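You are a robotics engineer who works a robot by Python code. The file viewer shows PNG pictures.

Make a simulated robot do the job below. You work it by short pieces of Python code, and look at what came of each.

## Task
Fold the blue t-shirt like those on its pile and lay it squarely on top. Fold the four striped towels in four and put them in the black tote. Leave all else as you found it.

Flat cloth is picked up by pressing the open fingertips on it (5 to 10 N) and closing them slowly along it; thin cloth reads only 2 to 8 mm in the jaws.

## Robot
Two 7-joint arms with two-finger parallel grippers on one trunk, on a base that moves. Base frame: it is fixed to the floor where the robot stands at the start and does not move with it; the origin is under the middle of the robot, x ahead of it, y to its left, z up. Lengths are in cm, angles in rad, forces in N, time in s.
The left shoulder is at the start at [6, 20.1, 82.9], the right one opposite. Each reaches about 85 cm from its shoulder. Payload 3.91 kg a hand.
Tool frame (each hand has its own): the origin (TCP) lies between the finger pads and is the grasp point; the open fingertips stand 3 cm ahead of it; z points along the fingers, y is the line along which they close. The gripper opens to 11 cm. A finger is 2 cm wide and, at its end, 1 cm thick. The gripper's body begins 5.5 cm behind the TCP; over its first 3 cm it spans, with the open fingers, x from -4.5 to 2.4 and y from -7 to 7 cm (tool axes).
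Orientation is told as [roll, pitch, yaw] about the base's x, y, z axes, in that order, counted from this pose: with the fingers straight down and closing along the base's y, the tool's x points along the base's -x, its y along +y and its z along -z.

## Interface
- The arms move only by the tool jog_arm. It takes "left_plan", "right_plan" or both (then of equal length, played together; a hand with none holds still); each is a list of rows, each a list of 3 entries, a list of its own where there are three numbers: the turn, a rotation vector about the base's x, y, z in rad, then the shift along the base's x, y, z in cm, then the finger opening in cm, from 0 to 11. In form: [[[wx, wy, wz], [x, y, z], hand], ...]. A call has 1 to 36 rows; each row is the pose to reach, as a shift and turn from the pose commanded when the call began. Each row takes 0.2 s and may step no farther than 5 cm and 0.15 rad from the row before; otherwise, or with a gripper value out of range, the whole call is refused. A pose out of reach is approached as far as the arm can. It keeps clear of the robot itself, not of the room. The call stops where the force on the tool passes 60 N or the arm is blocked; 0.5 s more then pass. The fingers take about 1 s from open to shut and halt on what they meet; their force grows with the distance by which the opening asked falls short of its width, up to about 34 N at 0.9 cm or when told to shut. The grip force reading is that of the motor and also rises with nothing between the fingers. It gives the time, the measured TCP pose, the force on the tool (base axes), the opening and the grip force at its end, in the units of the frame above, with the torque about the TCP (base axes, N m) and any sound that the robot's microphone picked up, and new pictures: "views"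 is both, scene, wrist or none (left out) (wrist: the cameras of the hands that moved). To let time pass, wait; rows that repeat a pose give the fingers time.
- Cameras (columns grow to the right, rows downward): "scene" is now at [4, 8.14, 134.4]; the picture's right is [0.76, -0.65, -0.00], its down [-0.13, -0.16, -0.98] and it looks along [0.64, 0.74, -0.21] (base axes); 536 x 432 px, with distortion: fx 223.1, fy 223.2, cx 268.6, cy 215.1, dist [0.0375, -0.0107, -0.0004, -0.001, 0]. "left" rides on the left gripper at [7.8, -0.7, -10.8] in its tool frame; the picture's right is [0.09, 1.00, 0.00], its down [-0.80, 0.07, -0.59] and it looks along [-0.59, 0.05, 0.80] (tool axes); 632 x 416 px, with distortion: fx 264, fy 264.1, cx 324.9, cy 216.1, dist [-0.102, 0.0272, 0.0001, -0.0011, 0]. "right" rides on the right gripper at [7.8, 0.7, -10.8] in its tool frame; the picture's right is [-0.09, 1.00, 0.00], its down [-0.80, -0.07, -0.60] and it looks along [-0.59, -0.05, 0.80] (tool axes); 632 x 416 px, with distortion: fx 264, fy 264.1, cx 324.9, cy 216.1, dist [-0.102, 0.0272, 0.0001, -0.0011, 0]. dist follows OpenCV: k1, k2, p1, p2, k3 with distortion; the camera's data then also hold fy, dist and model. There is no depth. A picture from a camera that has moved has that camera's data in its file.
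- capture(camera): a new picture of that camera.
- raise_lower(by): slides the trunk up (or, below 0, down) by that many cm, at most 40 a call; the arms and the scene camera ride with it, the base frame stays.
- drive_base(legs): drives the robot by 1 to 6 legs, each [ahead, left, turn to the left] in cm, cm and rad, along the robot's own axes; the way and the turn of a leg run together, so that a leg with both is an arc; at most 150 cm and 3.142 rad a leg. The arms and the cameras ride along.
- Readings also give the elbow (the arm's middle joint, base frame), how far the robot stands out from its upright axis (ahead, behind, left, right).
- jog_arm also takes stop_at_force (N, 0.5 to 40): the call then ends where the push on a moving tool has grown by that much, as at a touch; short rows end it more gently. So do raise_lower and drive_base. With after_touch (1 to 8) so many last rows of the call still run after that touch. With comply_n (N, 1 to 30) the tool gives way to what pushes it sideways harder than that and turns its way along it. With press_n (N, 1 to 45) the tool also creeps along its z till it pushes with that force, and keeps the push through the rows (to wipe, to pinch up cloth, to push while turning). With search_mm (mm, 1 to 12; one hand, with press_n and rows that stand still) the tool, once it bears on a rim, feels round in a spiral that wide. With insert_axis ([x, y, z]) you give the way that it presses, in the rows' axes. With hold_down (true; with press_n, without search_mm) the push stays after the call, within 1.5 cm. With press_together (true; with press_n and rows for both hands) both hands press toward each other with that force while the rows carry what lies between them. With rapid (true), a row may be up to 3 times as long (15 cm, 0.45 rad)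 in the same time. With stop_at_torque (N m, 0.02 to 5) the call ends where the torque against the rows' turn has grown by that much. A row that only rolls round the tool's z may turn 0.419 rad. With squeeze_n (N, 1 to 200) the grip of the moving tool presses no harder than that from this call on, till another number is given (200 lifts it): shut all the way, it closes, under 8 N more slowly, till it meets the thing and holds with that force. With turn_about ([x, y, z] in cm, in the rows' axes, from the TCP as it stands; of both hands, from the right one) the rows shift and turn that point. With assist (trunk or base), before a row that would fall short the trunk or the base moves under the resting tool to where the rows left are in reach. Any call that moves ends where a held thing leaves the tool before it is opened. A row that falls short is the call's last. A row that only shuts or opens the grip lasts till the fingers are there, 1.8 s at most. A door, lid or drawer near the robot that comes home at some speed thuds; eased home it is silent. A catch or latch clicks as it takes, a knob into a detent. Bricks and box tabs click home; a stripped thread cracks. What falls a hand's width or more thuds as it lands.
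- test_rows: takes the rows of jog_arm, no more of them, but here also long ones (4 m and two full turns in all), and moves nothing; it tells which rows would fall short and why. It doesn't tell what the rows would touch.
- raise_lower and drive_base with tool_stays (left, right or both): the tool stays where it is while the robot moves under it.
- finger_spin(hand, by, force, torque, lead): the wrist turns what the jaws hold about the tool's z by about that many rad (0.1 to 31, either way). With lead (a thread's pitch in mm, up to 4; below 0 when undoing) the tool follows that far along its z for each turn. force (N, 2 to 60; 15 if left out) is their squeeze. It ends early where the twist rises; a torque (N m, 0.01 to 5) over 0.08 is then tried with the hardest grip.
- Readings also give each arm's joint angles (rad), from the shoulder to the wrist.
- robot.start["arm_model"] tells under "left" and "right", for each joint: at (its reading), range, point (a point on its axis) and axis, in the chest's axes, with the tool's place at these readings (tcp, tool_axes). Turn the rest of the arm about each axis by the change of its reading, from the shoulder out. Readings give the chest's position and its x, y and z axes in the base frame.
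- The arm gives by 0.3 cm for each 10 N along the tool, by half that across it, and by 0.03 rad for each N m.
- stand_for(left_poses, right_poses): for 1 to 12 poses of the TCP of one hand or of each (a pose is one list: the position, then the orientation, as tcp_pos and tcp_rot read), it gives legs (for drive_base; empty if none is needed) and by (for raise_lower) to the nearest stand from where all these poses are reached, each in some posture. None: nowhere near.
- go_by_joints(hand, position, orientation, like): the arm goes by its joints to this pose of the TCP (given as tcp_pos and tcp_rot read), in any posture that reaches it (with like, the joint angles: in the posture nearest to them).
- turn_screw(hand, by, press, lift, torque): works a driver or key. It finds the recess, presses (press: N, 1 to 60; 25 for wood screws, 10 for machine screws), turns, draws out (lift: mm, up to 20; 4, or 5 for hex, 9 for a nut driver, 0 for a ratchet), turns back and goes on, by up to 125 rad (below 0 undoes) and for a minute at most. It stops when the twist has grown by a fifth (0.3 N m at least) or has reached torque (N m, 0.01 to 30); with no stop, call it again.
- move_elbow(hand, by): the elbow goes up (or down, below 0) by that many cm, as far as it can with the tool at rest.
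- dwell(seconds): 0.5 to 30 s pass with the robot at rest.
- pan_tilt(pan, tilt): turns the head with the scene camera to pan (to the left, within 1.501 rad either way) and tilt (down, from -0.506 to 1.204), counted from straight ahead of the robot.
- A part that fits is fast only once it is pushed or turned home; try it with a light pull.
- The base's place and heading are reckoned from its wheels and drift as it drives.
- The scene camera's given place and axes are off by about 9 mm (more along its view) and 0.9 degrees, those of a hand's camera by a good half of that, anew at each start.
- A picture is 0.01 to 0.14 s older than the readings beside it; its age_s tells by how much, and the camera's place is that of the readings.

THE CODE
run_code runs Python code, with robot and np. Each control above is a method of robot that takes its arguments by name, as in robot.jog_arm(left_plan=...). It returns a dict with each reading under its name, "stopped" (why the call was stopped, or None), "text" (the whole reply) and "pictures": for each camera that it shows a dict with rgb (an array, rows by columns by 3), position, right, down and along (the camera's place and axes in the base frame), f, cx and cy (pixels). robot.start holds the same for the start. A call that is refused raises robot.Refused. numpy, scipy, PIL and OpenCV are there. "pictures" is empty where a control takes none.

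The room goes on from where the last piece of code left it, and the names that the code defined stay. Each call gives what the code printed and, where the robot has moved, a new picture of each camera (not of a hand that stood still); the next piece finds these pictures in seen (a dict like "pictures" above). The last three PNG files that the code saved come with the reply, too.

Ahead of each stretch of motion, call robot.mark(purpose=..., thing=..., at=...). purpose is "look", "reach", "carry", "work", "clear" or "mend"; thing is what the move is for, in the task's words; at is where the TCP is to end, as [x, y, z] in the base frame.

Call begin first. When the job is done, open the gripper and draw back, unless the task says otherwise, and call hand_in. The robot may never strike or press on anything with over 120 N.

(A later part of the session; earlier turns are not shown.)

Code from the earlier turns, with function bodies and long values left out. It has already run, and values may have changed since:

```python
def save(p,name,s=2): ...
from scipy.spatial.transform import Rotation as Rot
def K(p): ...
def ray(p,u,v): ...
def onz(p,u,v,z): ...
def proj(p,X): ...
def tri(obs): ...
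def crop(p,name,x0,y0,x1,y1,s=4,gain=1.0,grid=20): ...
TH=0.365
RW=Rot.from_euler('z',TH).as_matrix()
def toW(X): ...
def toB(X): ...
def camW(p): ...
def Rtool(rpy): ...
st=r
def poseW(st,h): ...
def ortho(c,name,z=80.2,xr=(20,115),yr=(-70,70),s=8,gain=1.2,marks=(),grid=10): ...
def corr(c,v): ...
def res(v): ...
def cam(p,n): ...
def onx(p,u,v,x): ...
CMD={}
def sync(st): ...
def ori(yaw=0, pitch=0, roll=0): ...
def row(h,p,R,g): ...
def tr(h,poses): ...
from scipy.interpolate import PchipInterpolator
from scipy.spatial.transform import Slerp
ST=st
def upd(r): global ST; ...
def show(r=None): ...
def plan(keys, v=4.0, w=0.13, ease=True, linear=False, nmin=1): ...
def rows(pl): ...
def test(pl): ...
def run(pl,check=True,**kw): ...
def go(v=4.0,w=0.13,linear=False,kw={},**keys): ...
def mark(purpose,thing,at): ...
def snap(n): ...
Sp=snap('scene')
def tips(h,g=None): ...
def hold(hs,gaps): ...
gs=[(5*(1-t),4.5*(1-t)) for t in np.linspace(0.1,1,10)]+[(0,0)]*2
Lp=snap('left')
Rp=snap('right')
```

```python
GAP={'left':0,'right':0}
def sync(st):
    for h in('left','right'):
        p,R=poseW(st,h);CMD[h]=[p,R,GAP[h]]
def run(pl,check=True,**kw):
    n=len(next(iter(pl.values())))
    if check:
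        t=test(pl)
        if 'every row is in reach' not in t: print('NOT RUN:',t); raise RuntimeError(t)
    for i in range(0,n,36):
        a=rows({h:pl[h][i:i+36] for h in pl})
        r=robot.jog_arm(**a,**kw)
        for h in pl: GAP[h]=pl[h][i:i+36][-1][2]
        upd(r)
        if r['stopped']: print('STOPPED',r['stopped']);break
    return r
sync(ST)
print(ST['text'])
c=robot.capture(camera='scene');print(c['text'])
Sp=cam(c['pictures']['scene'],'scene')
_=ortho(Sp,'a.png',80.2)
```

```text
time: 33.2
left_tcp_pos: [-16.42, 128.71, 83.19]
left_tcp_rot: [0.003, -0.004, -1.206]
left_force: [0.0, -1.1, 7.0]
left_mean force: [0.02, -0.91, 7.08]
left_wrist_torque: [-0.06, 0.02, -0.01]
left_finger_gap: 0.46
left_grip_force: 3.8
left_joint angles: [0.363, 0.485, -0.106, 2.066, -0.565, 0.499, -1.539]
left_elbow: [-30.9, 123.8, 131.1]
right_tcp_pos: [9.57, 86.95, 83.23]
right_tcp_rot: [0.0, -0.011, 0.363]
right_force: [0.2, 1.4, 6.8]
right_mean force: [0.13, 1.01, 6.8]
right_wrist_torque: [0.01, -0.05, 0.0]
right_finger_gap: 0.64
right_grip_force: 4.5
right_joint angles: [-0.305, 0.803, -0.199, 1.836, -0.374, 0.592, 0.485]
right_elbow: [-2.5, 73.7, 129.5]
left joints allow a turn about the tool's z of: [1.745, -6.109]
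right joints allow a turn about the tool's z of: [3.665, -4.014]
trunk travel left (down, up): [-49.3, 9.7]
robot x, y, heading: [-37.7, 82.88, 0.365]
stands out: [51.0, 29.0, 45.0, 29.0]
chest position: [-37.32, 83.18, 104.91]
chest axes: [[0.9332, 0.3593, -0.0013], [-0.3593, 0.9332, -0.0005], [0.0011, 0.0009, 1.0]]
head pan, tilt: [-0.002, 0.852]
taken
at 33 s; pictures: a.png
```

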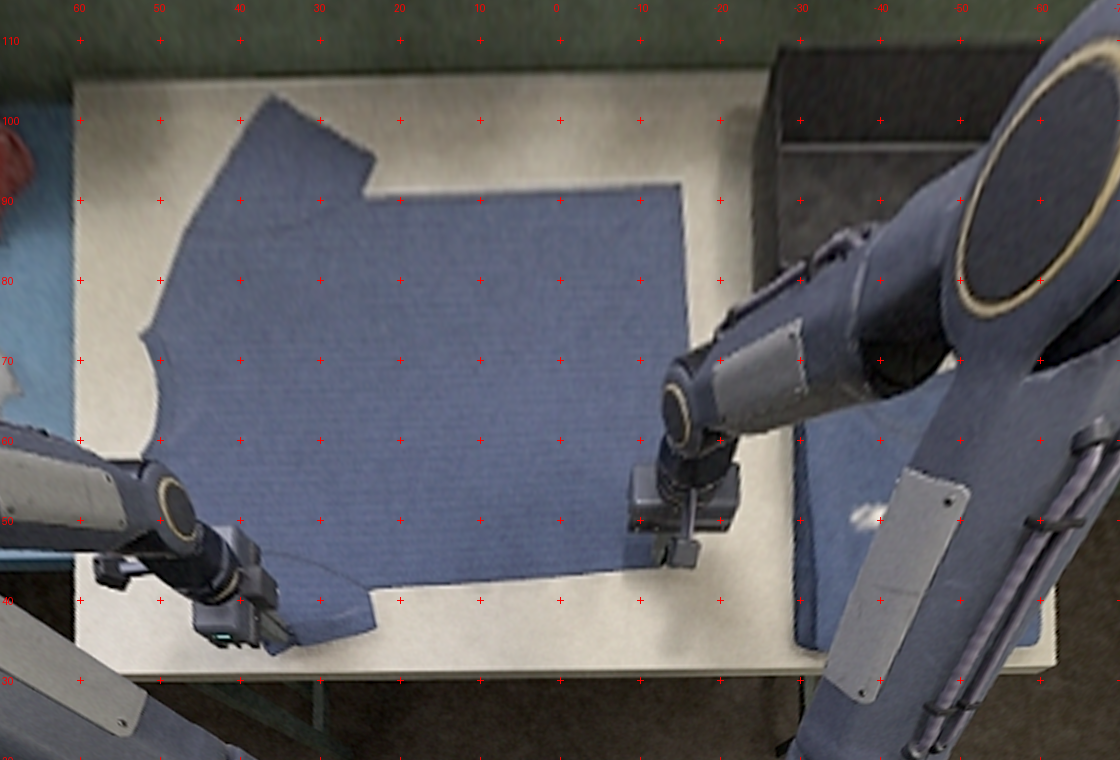

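```python
mark('work','blue t-shirt: draw it nearer for folding',[21.6,35.2,85.5])
r=go(left=[([35.8,35.2,84.4],ori(-90),0),([21.8,35.2,85.5],ori(-90),0)],right=[([45.2,-13.1,84.4],ori(),0),([29.3,-13.1,85.2],ori(),0)],v=1.6)
show()
Sp=snap('scene');Lp=snap('left');Rp=snap('right')
_=ortho(Sp,'a.png',80.2)
```

```text
left [21.74 35.19 85.29] dir [-0.  0. -1.] gap 0.32 grip 34.2 F [ 0.4 -0.6  0. ] elb [ 11.  34. 135.] q [0.494, 0.173, -0.241, 2.475, -0.719, 0.344, -1.637]
right [ 29.31 -13.15  84.93] dir [-0.01 -0.   -1.  ] gap 0.35 grip 34.0 F [0.1 0.6 0. ] elb [ 22. -20. 135.] q [-0.59, 0.583, -0.353, 2.391, -0.456, 0.332, 0.731]
t 36.3 stopped None base [-0. -0.] 0.0 chest z 104.91
at 37 s; pictures: scene, right, left, a.png
```

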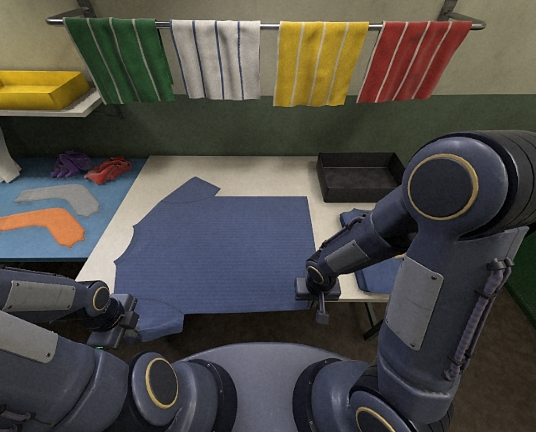

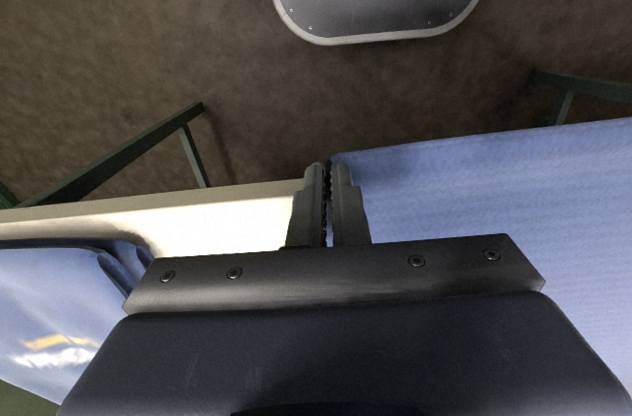

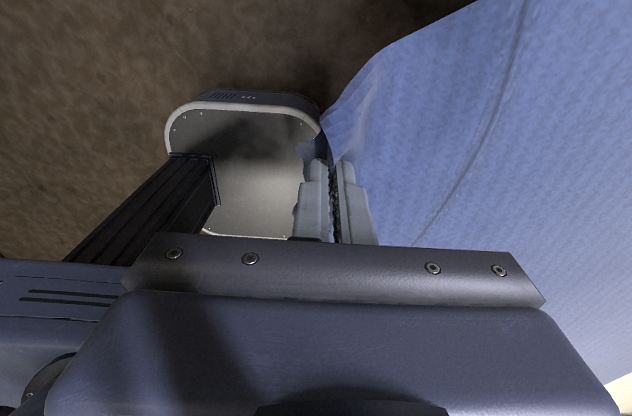

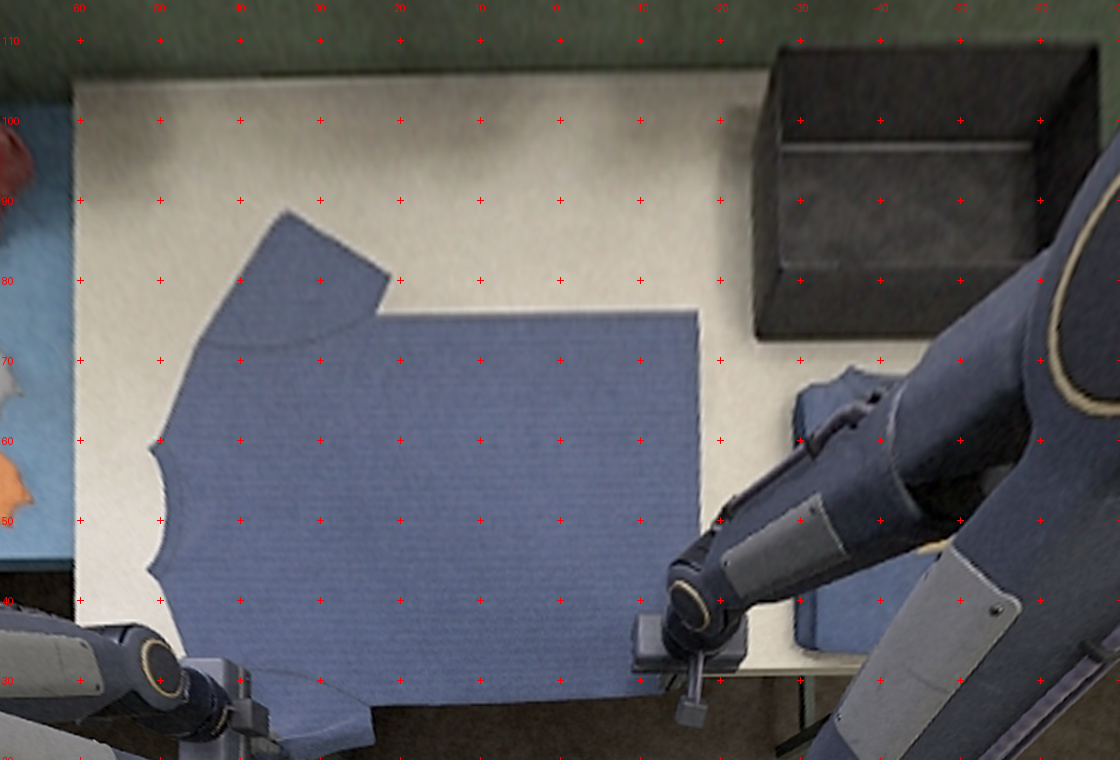

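```python
def Kt(tip,R,g=None): return (np.array(tip,float)-3*R[:,2],R,g)
def ry(a): return Rot.from_euler('y',a,degrees=True).as_matrix()
def rx(a): return Rot.from_euler('x',a,degrees=True).as_matrix()
def rz(a): return Rot.from_euler('z',a,degrees=True).as_matrix()
xf=38.0
L=[];Rr_=[]
for th,k,tl,u in ((35,.95,3,.2),(65,.93,10,.4),(95,.93,18,.6),(125,.92,27,.8),(150,.94,35,1),(170,1.0,40,1)):
    c,s_=np.cos(np.radians(th)),np.sin(np.radians(th))
    L.append(Kt([xf-16.1*k*c,35.2-1.2*u,80.4+max(16.1*k*s_,1.8)-(0.9 if th==170 else 0)],ry(tl)@ori(-90),0))
    Rr_.append(Kt([xf-9.2*k*c,-13.1+0.2*u,80.4+9.2*k*s_],ry(tl*1.1)@ori(),0))
mark('work','blue t-shirt: fold the near side in',L[-1][0])
r=go(left=L,right=Rr_,v=2.2,w=0.1)
show()
Sp=snap('scene');Lp=snap('left');Rp=snap('right')
_=ortho(Sp,'a.png',80.4)
```

```text
left [55.84 33.96 84.55] dir [-0.64  0.01 -0.77] gap 0.32 grip 34.5 F [-0.1  0.   0. ] elb [ 39.  28. 108.] q [0.178, 1.4, -0.264, 0.354, -0.23, 1.993, -1.785]
right [ 49.1  -12.9   84.18] dir [-0.69  0.   -0.72] gap 0.35 grip 34.0 F [-0.3  0.3  1.4] elb [ 38. -19. 117.] q [-0.143, 1.244, -0.143, 0.979, -0.08, 1.716, 0.206]
t 41.7 stopped None base [-0. -0.] 0.0 chest z 104.99
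at 42 s; pictures: scene, right, left, a.png
```

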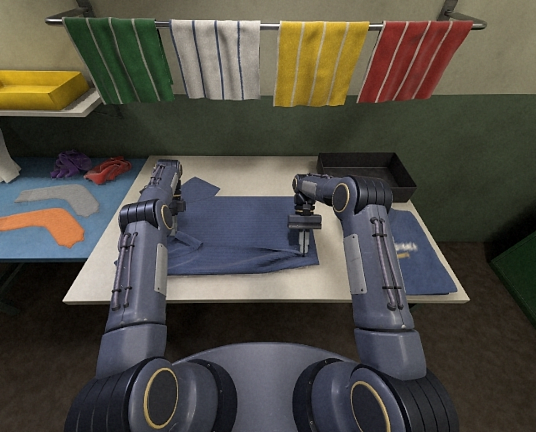

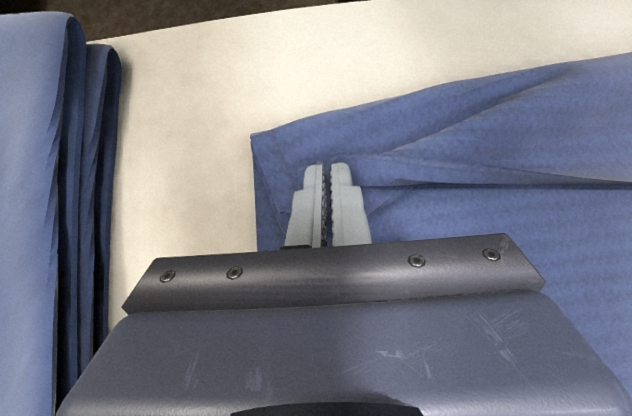

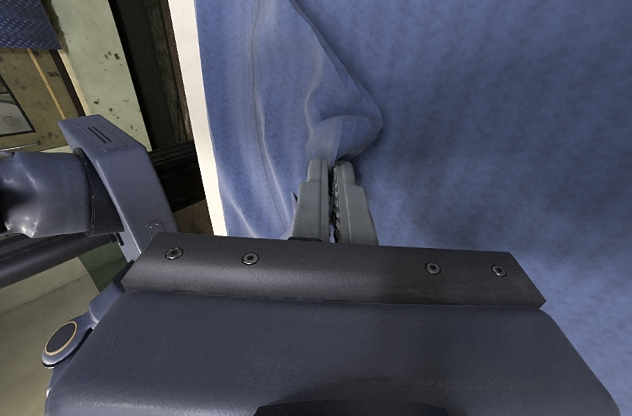

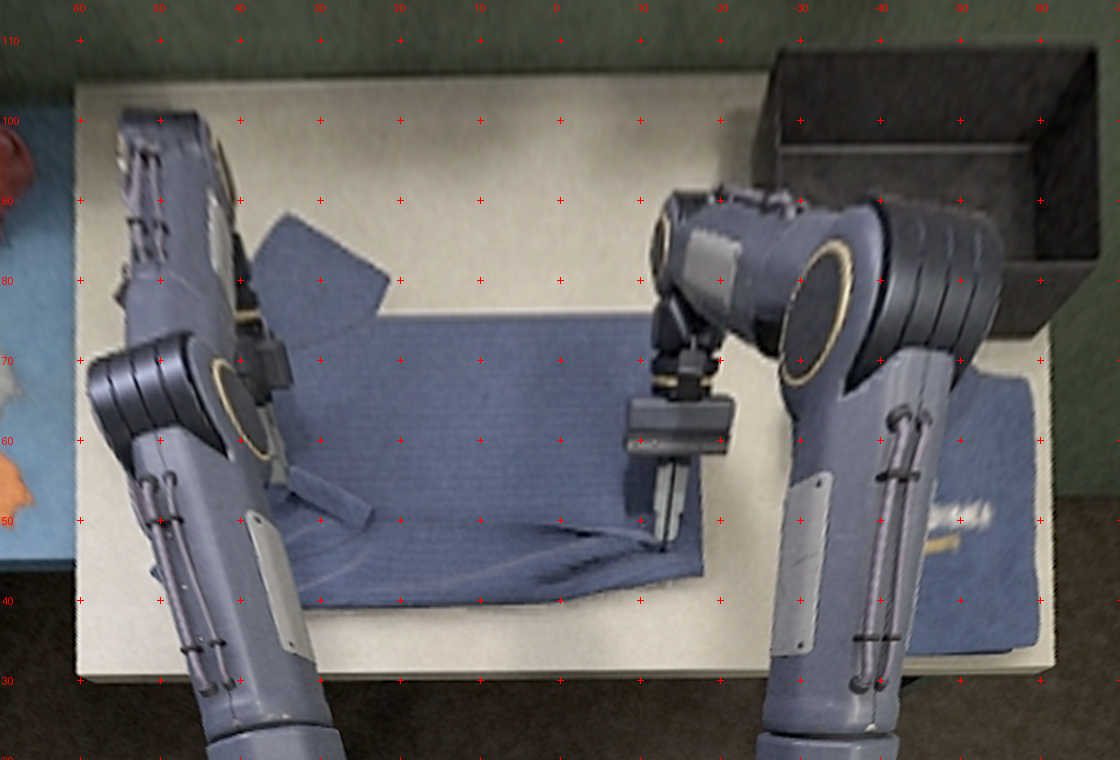

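```python
crop(Rp,'a.png',220,40,632,260,3,1.3);crop(Lp,'b.png',170,0,450,260,4,1.3)
_=ortho(Rp,'c.png',80.6,(30,60),(-30,15),24,marks=tips('right'),grid=5)
```

```text
at 42 s; pictures: a.png, b.png, c.png
```

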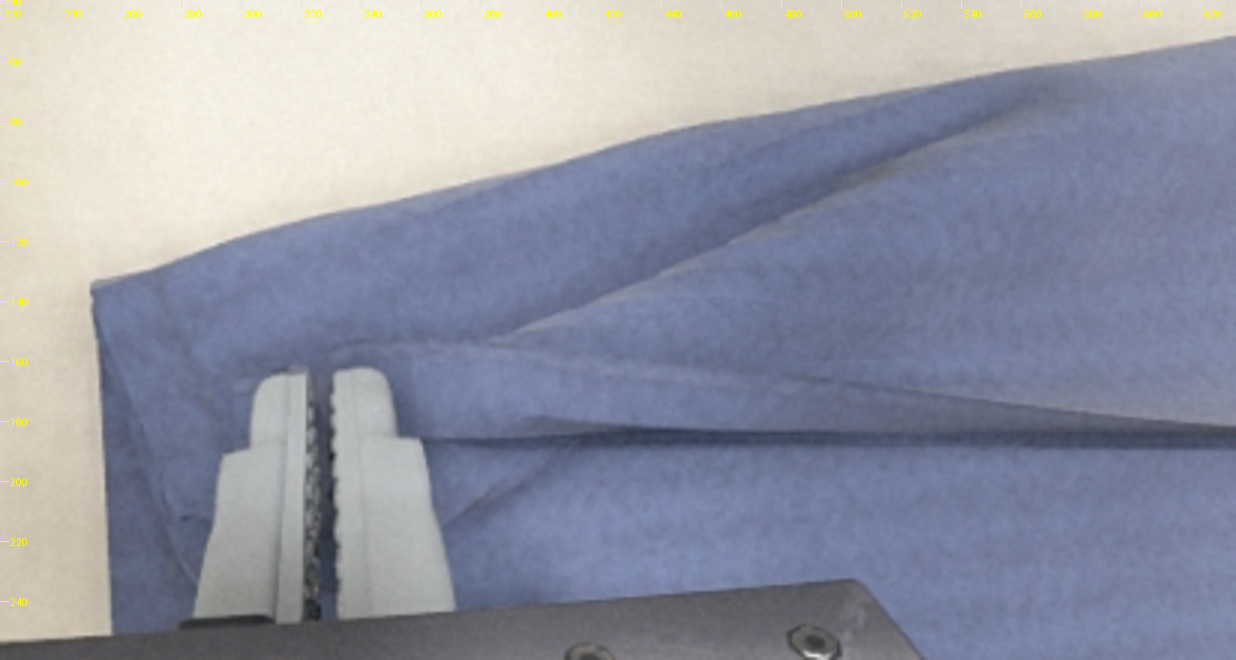

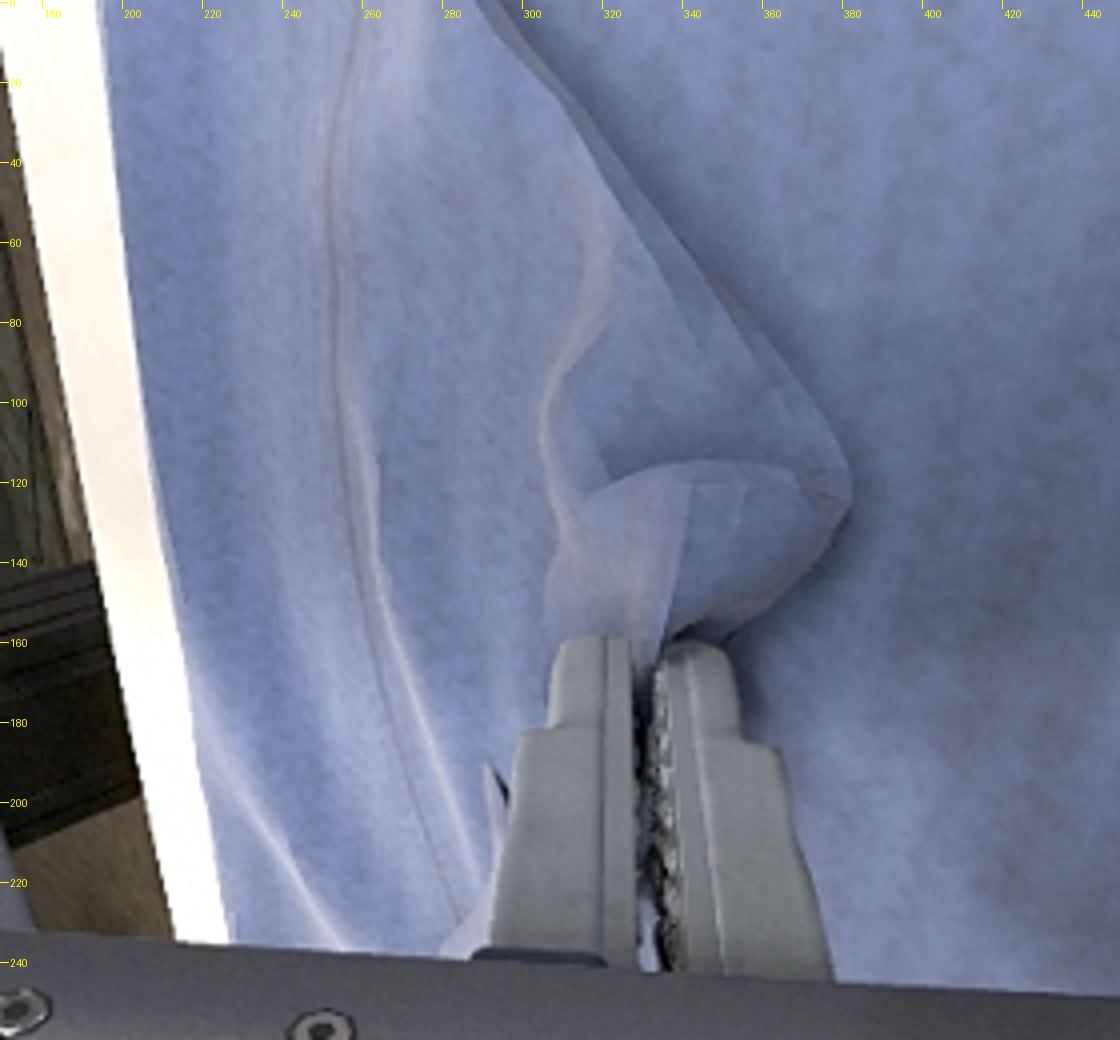

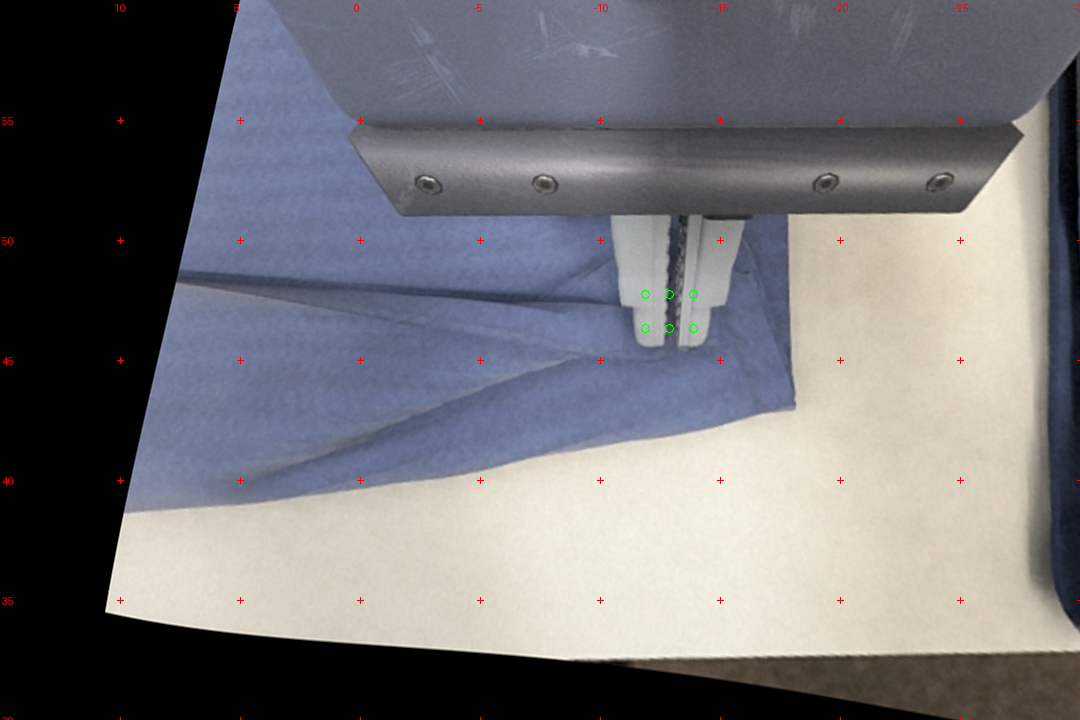

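```python
mark('mend','blue t-shirt: straighten the near fold at the hem',[43,-12.7,88])
r=go(right=[Kt([42,-12.8,86.5],ori(0,-46),0),Kt([37,-12.8,90],ori(0,-46),0),Kt([39,-12.8,88.8],ori(0,-52),0),Kt([41,-12.8,87.3],ori(0,-55),0)],
     left=[Kt([52.5,34,83.5],ry(40)@ori(-90),0),Kt([49,34,86],ry(40)@ori(-90),0),Kt([50,34,85.3],ry(40)@ori(-90),0),Kt([51,34,84.6],ry(40)@ori(-90),0)],v=2,w=0.1)
show()
Sp=snap('scene');Lp=snap('left');Rp=snap('right')
_=ortho(Sp,'a.png',80.4)
_=ortho(Rp,'c.png',80.6,(30,60),(-30,15),24,marks=tips('right'),grid=5)
```

```text
left [52.87 34.05 86.9 ] dir [-0.65 -0.01 -0.76] gap 0.32 grip 34.1 F [-0.1 -0.3 -0.4] elb [ 38.  28. 115.] q [0.131, 1.211, -0.295, 0.688, -0.201, 1.868, -1.766]
right [ 43.43 -12.83  88.96] dir [-0.82 -0.   -0.58] gap 0.35 grip 34.0 F [-0.2  0.2  0. ] elb [ 37. -20. 120.] q [-0.169, 1.129, -0.133, 1.173, -0.04, 1.831, 0.244]
t 44.7 stopped None base [-0. -0.] 0.0 chest z 104.9
at 45 s; pictures: scene, right, left, a.png, c.png
```

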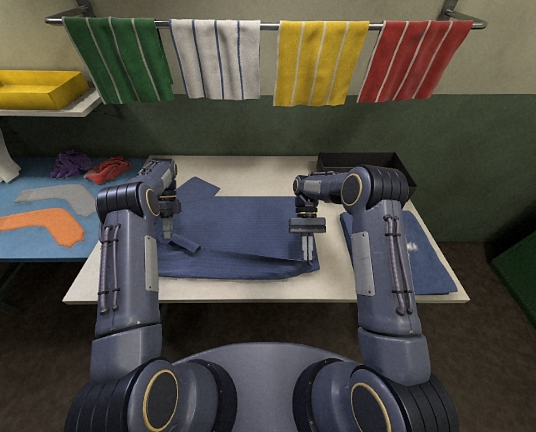

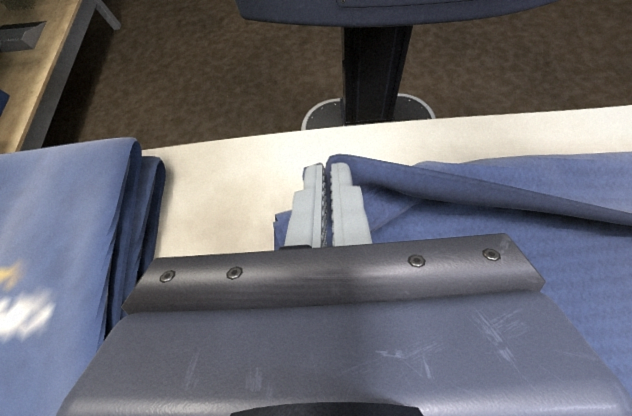

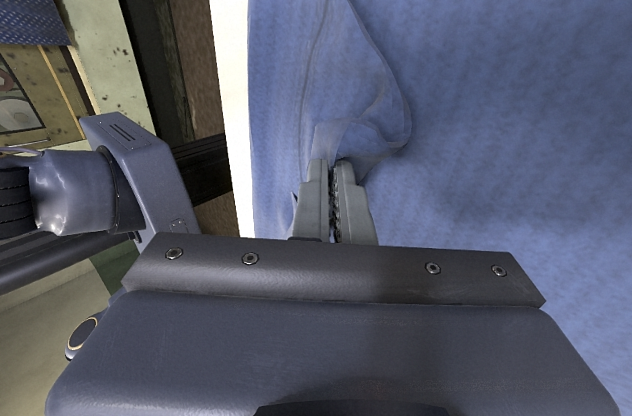

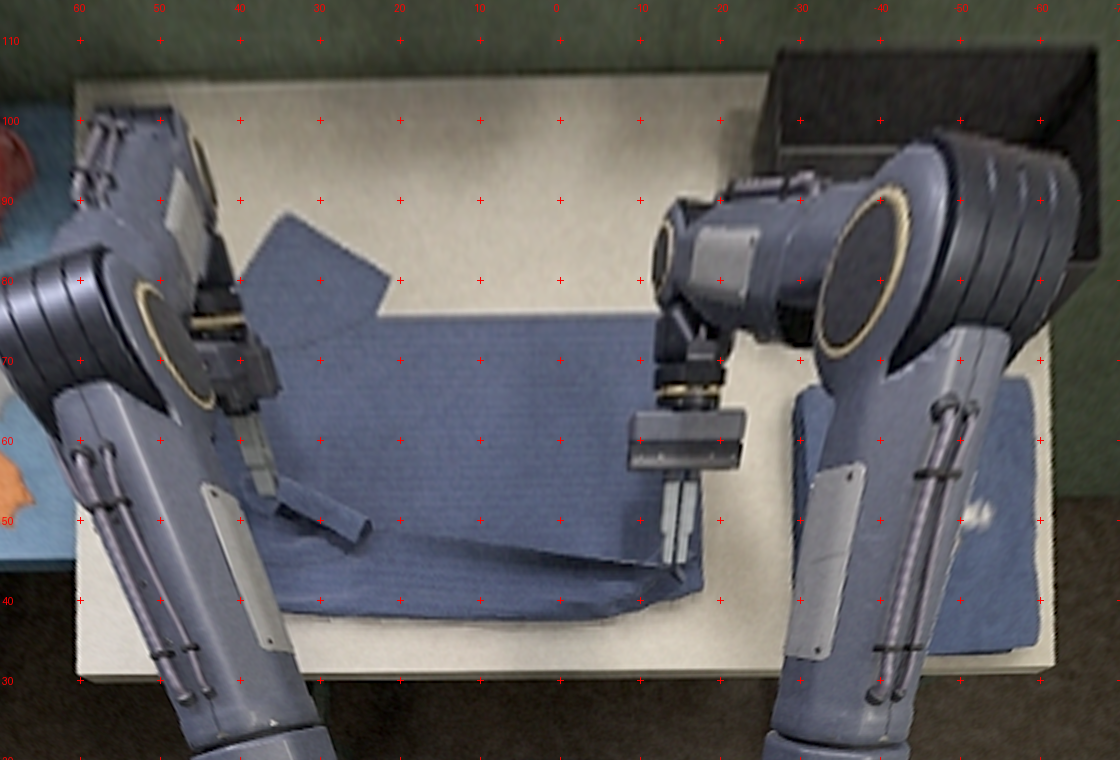

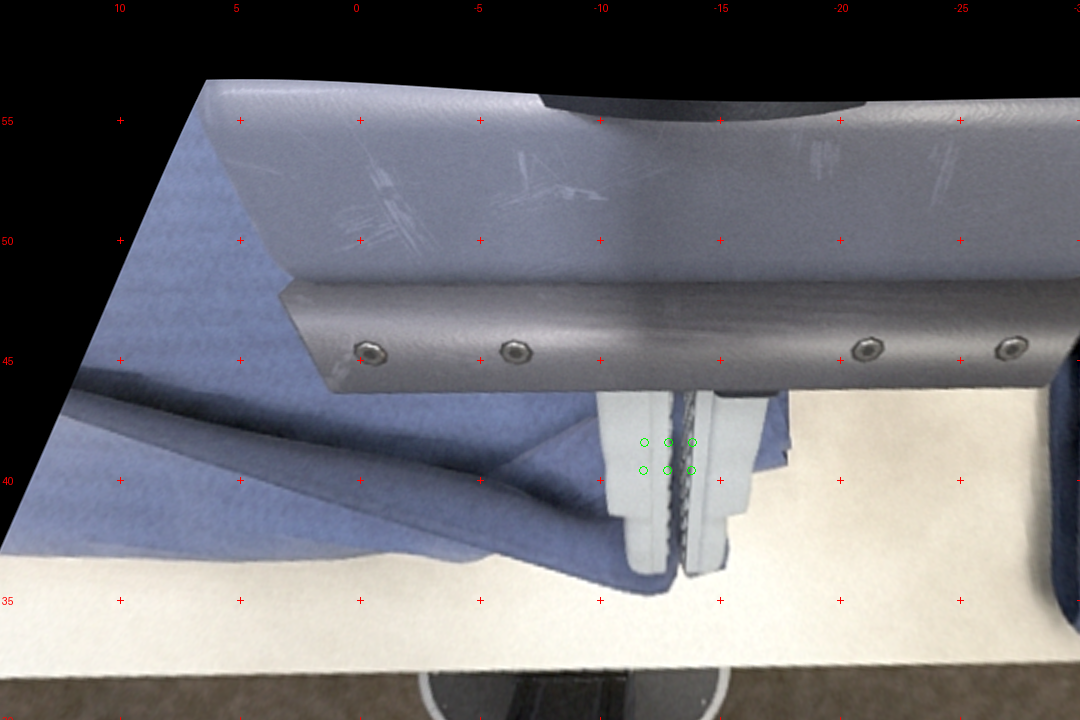

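```python
mark('clear','blue t-shirt: let the near flap fall',[55,-18,100])
r=go(right=[Kt([42.5,-12.8,86.8],ori(0,-55),0),Kt([44,-12.8,86.8],ori(0,-52),4.5),Kt([47,-13,90],ori(10,-42),4.5),([54,-18,100],ori(45,0),4.5)],
     left=[Kt([51.8,34,84.2],ry(40)@ori(-90),0),Kt([53.5,34,84.6],ry(38)@ori(-90),4),Kt([55.5,35,88.5],ry(28)@ori(-90),4.5),([54,45,102],ori(-90),4.5)],v=3,w=0.13)
show()
Sp=snap('scene');Lp=snap('left');Rp=snap('right')
_=ortho(Sp,'a.png',80.4)
_=ortho(Rp,'b.png',80.6,(25,85),(-35,45),12)
_=ortho(Lp,'c.png',80.6,(25,85),(-15,65),12)
```

```text
left [ 54.02  45.   102.07] dir [ 0.  0. -1.] gap 4.55 grip 0.0 F [ 0.1 -0.  -0.1] elb [ 25.  34. 129.] q [0.213, 0.618, -0.244, 1.045, -0.187, 1.351, -1.948]
right [ 54.02 -17.96  99.97] dir [ 0. -0. -1.] gap 4.47 grip 0.0 F [-0.2  0.2  0.1] elb [ 26. -27. 132.] q [-0.147, 0.625, 0.009, 1.389, -0.38, 1.208, -0.487]
t 48.2 stopped None base [-0. -0.] 0.0 chest z 104.9
at 48 s; pictures: scene, right, left, a.png, b.png, c.png
```

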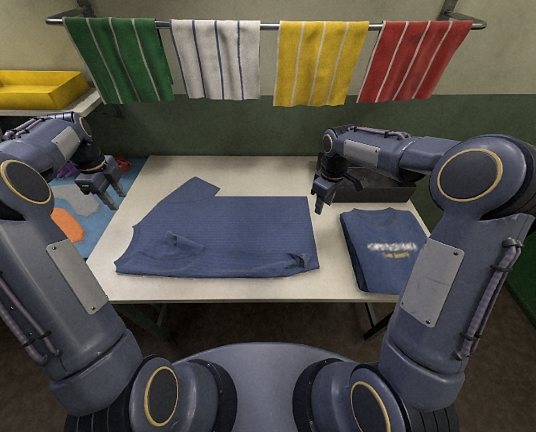

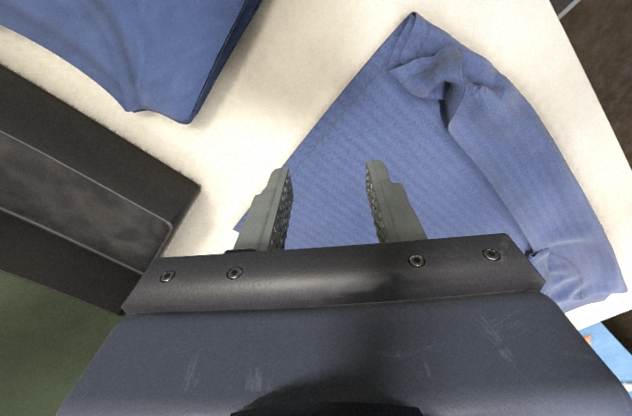

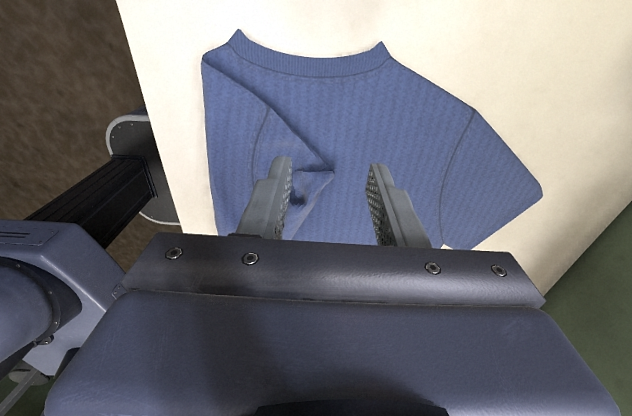

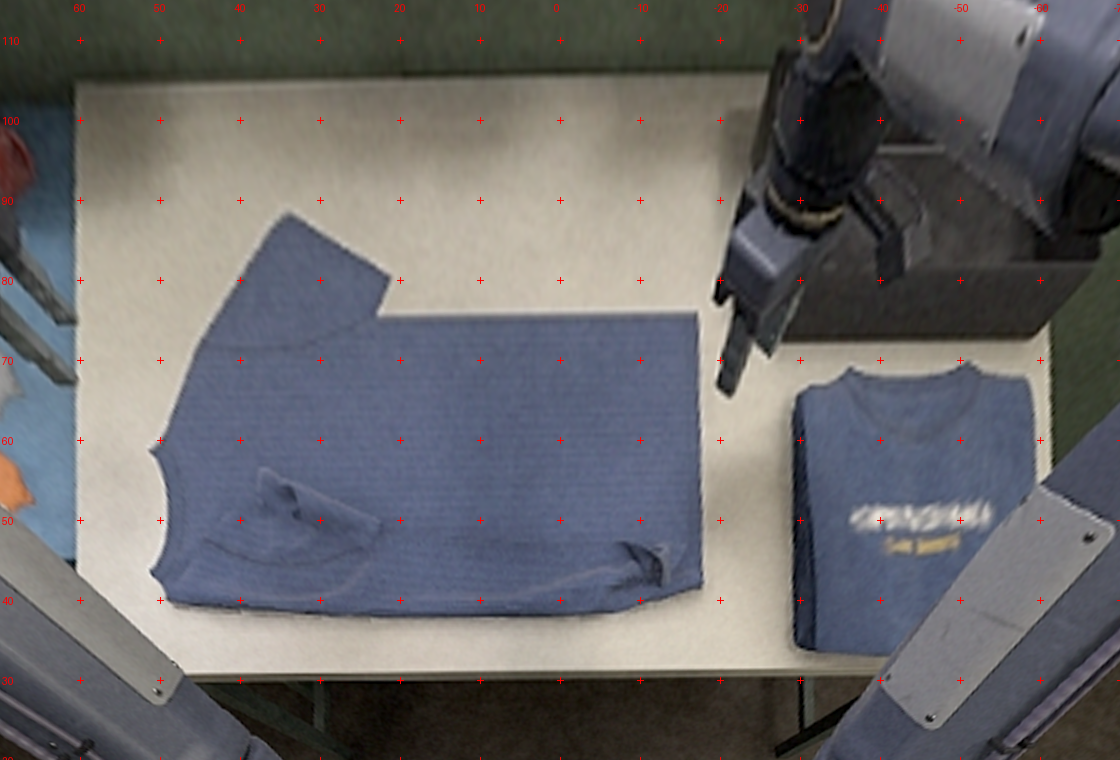

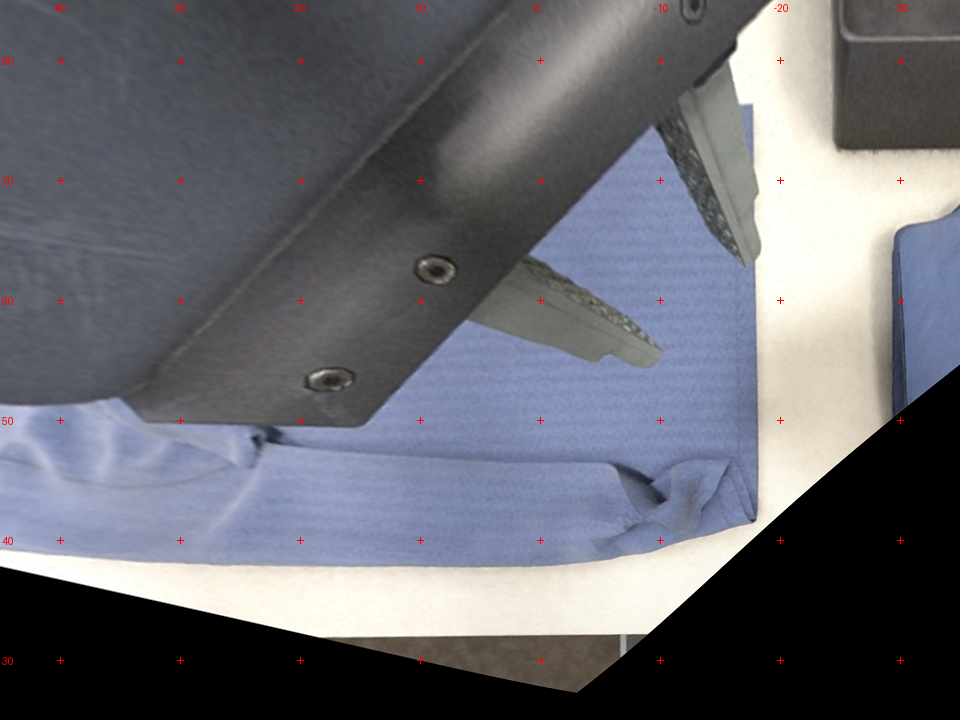

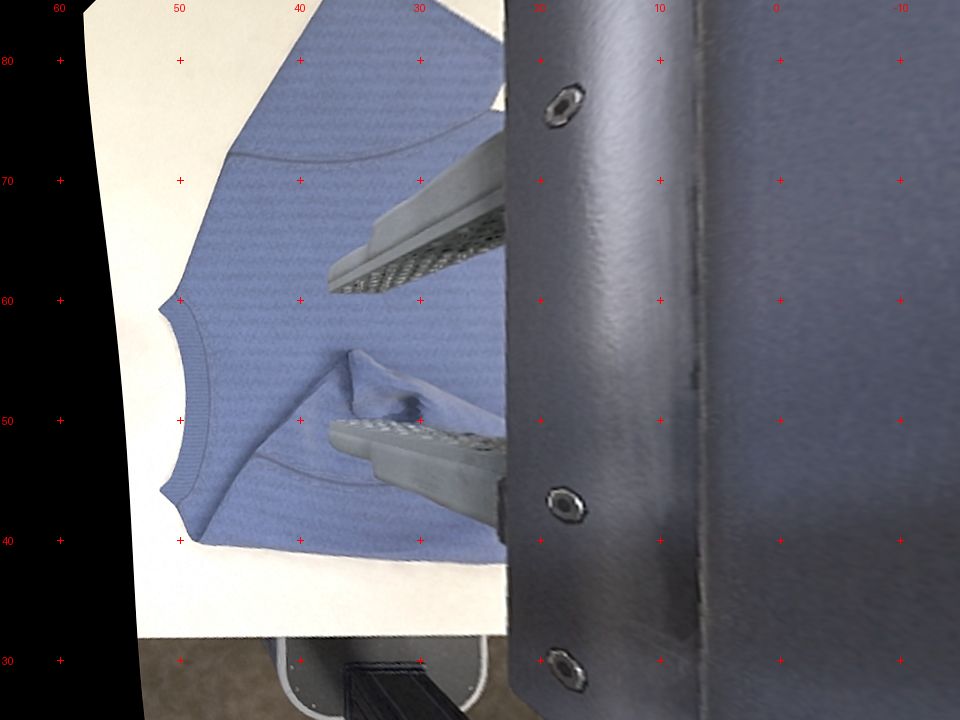

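```python
crop(Rp,'a.png',370,0,530,150,7,1.2);crop(Lp,'b.png',200,100,360,250,7,1.2);crop(Sp,'c.png',260,235,340,290,12,1.2)
print(tri([(Rp,390,69),(Sp,309.5,253.5)]),tri([(Rp,414,12),(Sp,319.5,268)]),tri([(Rp,443,86),(Sp,299,258)]))
```

```text
(array([ 46.74565456, -15.46089142,  80.52108021]), [0.36655670760180803, 0.3665567076018151]) (array([ 41.49487274, -17.82904327,  80.50013324]), [0.06361603459724437, 0.0636160345972473]) (array([ 44.06050715, -11.00688159,  82.46055325]), [0.01024373104225638, 0.010243731042252463])
at 48 s; pictures: a.png, b.png, c.png
```

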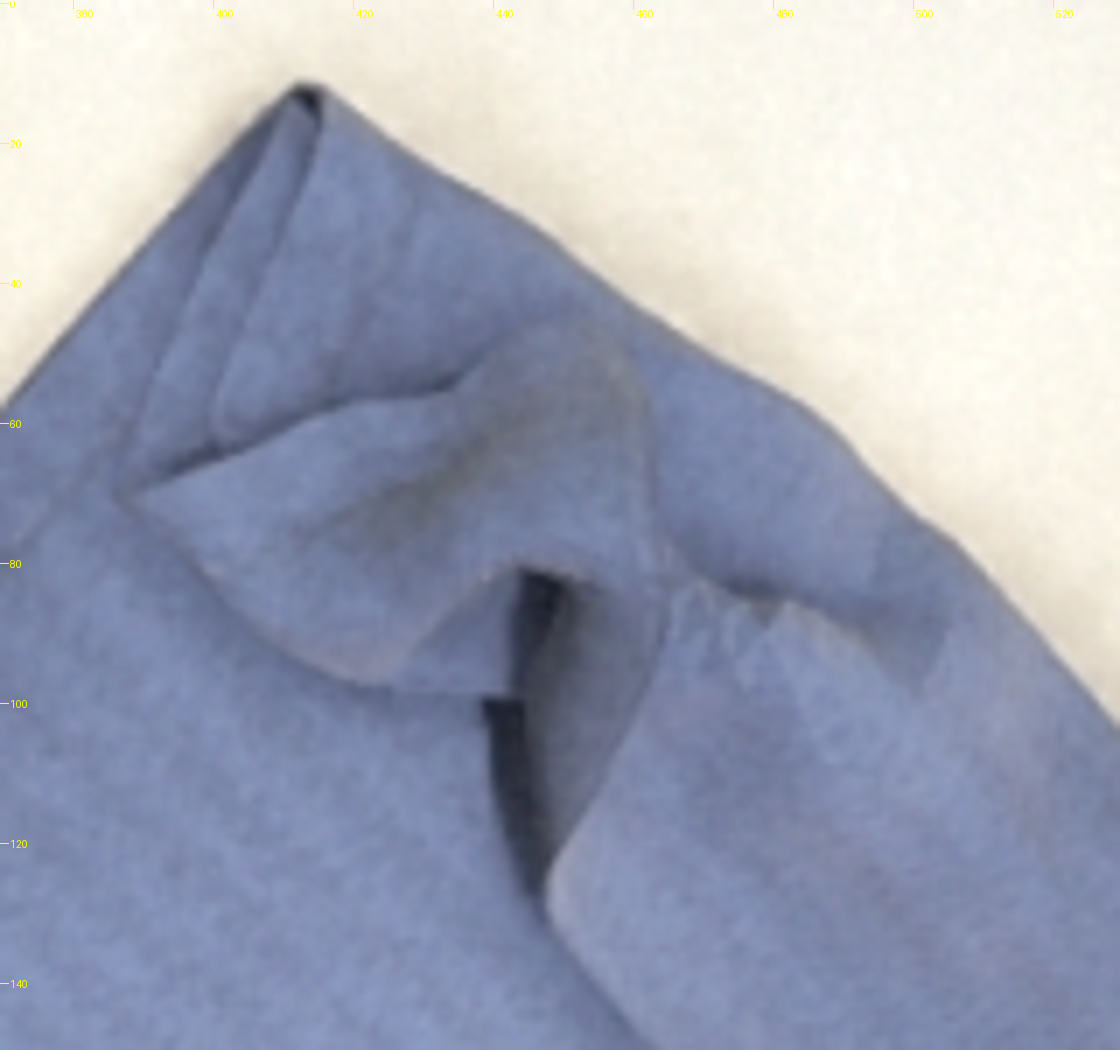

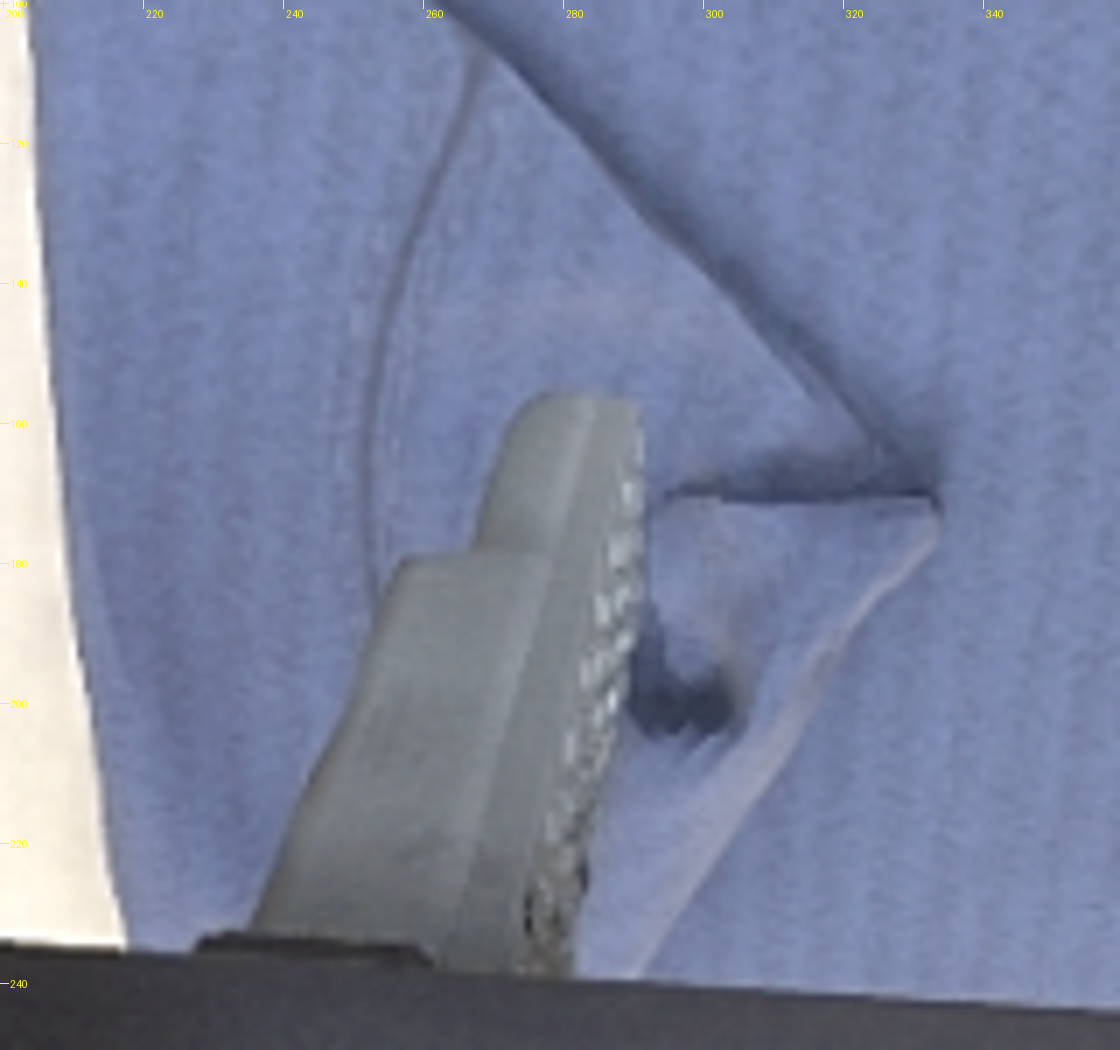

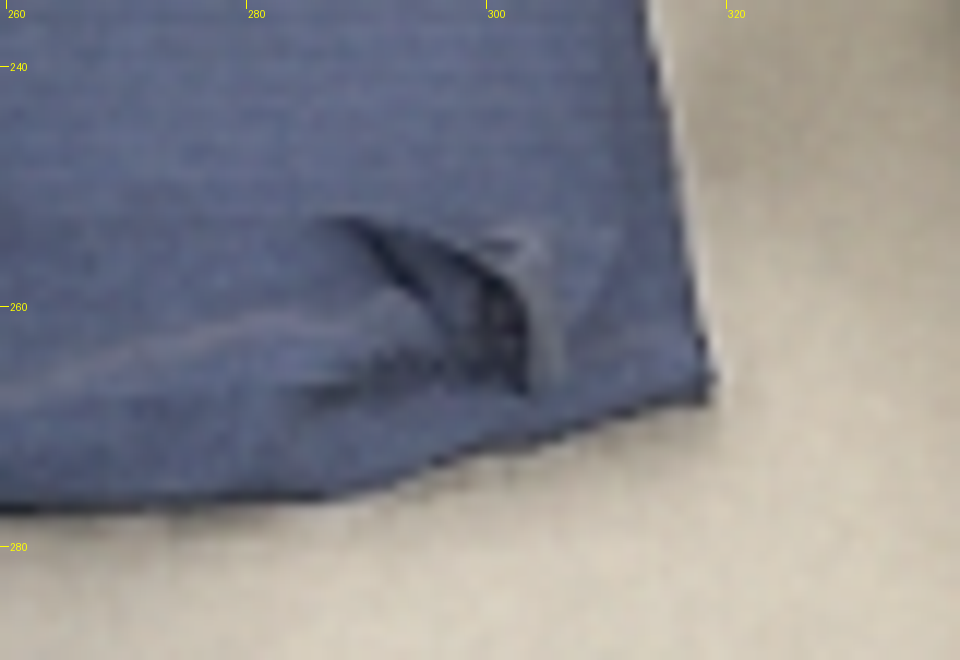

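```python
u=np.array([np.sin(np.radians(13)),-np.cos(np.radians(13)),0])
c0=np.array([45.9,-14.2,84.3])-u*(8.2/2+.5)
mark('mend','blue t-shirt: smooth the near hem corner',c0)
r=go(right=[(c0+[0.5,-0.3,4],ori(13),8.2),(c0,ori(13),8.2)],v=3.5)
r=run(hold(['right'],[8.2]*4),check=False,press_n=4)
show()
p=CMD['right'][0]
r=run({'right':[(p+u*1.4*t,ori(13),8.2+2.8*t) for t in np.linspace(0.2,1,5)]+[(p+u*1.45,ori(13),11)]},check=False,press_n=4)
show()
Rp=snap('right');crop(Rp,'a.png',160,60,500,260,3,1.2)
```

```text
left [ 54.03  45.   101.99] dir [-0.  0. -1.] gap 4.55 grip 0.1 F [ 0.1 -0.   0. ] elb [ 25.  34. 129.] q [0.213, 0.62, -0.244, 1.044, -0.187, 1.351, -1.948]
right [44.86 -9.7  83.93] dir [-0.  0. -1.] gap 8.18 grip 0.0 F [-0.1  0.   0.7] elb [ 29. -20. 130.] q [-0.363, 0.812, -0.162, 1.831, -0.377, 0.63, 0.344]
t 51.5 stopped None base [-0. -0.] 0.0 chest z 104.9
left [ 54.04  45.   101.99] dir [-0.  0. -1.] gap 4.55 grip 0.0 F [0.2 0.  0. ] elb [ 25.  34. 129.] q [0.213, 0.62, -0.244, 1.044, -0.187, 1.351, -1.948]
right [ 45.19 -11.08  83.59] dir [-0. -0. -1.] gap 10.96 grip 0.2 F [0.1 0.5 0.9] elb [ 29. -20. 130.] q [-0.333, 0.808, -0.168, 1.833, -0.386, 0.62, 0.316]
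t 53.1 stopped None base [-0. -0.] 0.0 chest z 104.9
at 53 s; pictures: scene, right, a.png
```

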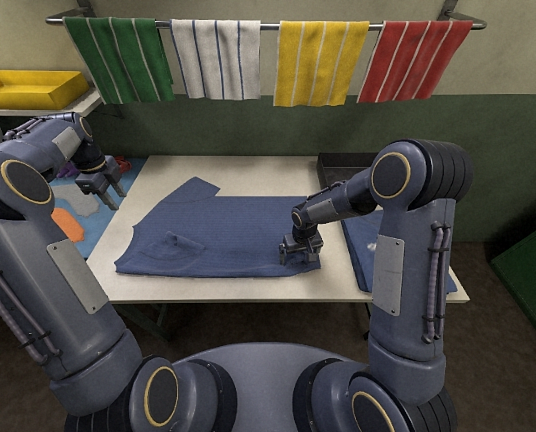

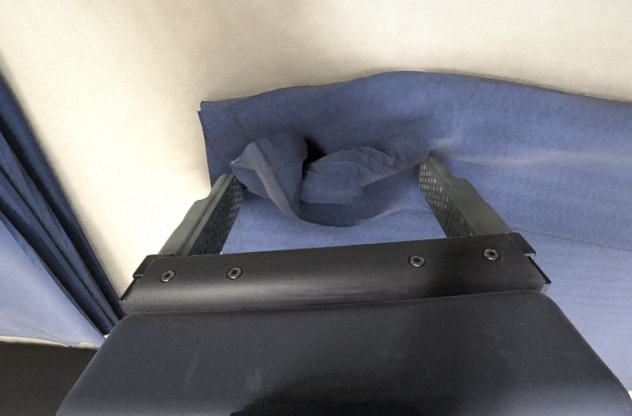

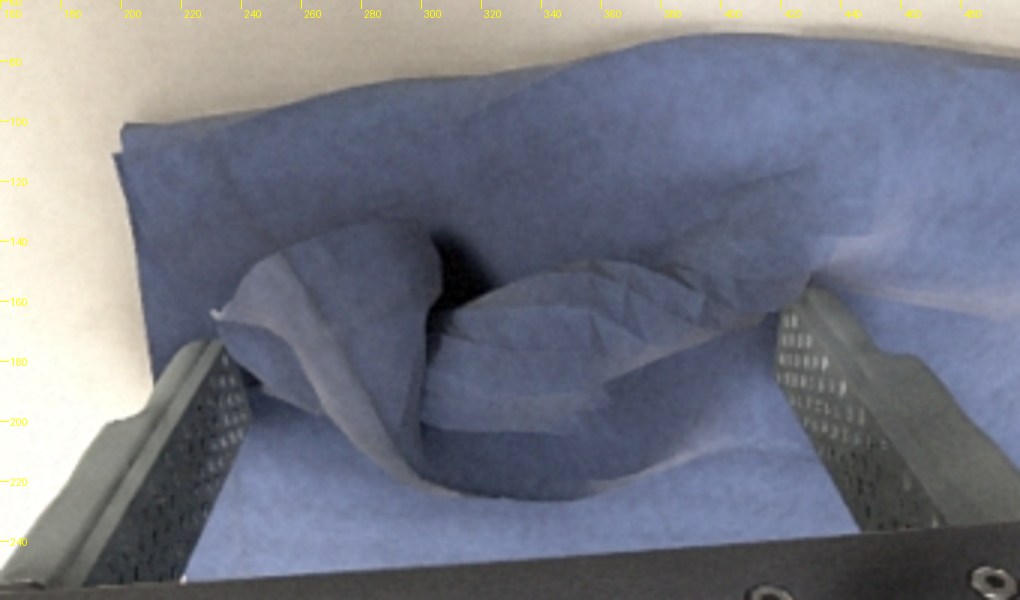

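```python
Ra=Rp
r=go(right=[([45.3,-11.4,90],ori(13),11)],v=2.5)
show()
Rp=snap('right');Sp=snap('scene');crop(Rp,'a.png',220,40,440,200,5,1.3);crop(Sp,'c.png',260,235,340,290,12,1.2)
_=ortho(Rp,'b.png',81,(35,55),(-25,0),40,grid=5)
```

```text
left [ 54.04  44.99 102.  ] dir [-0.  0. -1.] gap 4.55 grip 0.1 F [0.1 0.1 0. ] elb [ 25.  34. 129.] q [0.213, 0.62, -0.244, 1.044, -0.187, 1.353, -1.948]
right [ 45.28 -11.39  90.  ] dir [-0. -0. -1.] gap 10.96 grip 0.0 F [-0.1 -0.1  0.2] elb [ 26. -22. 132.] q [-0.361, 0.658, -0.145, 1.815, -0.358, 0.791, 0.286]
t 54.7 stopped None base [-0. -0.] 0.0 chest z 104.9
at 55 s; pictures: scene, right, a.png, c.png, b.png
```

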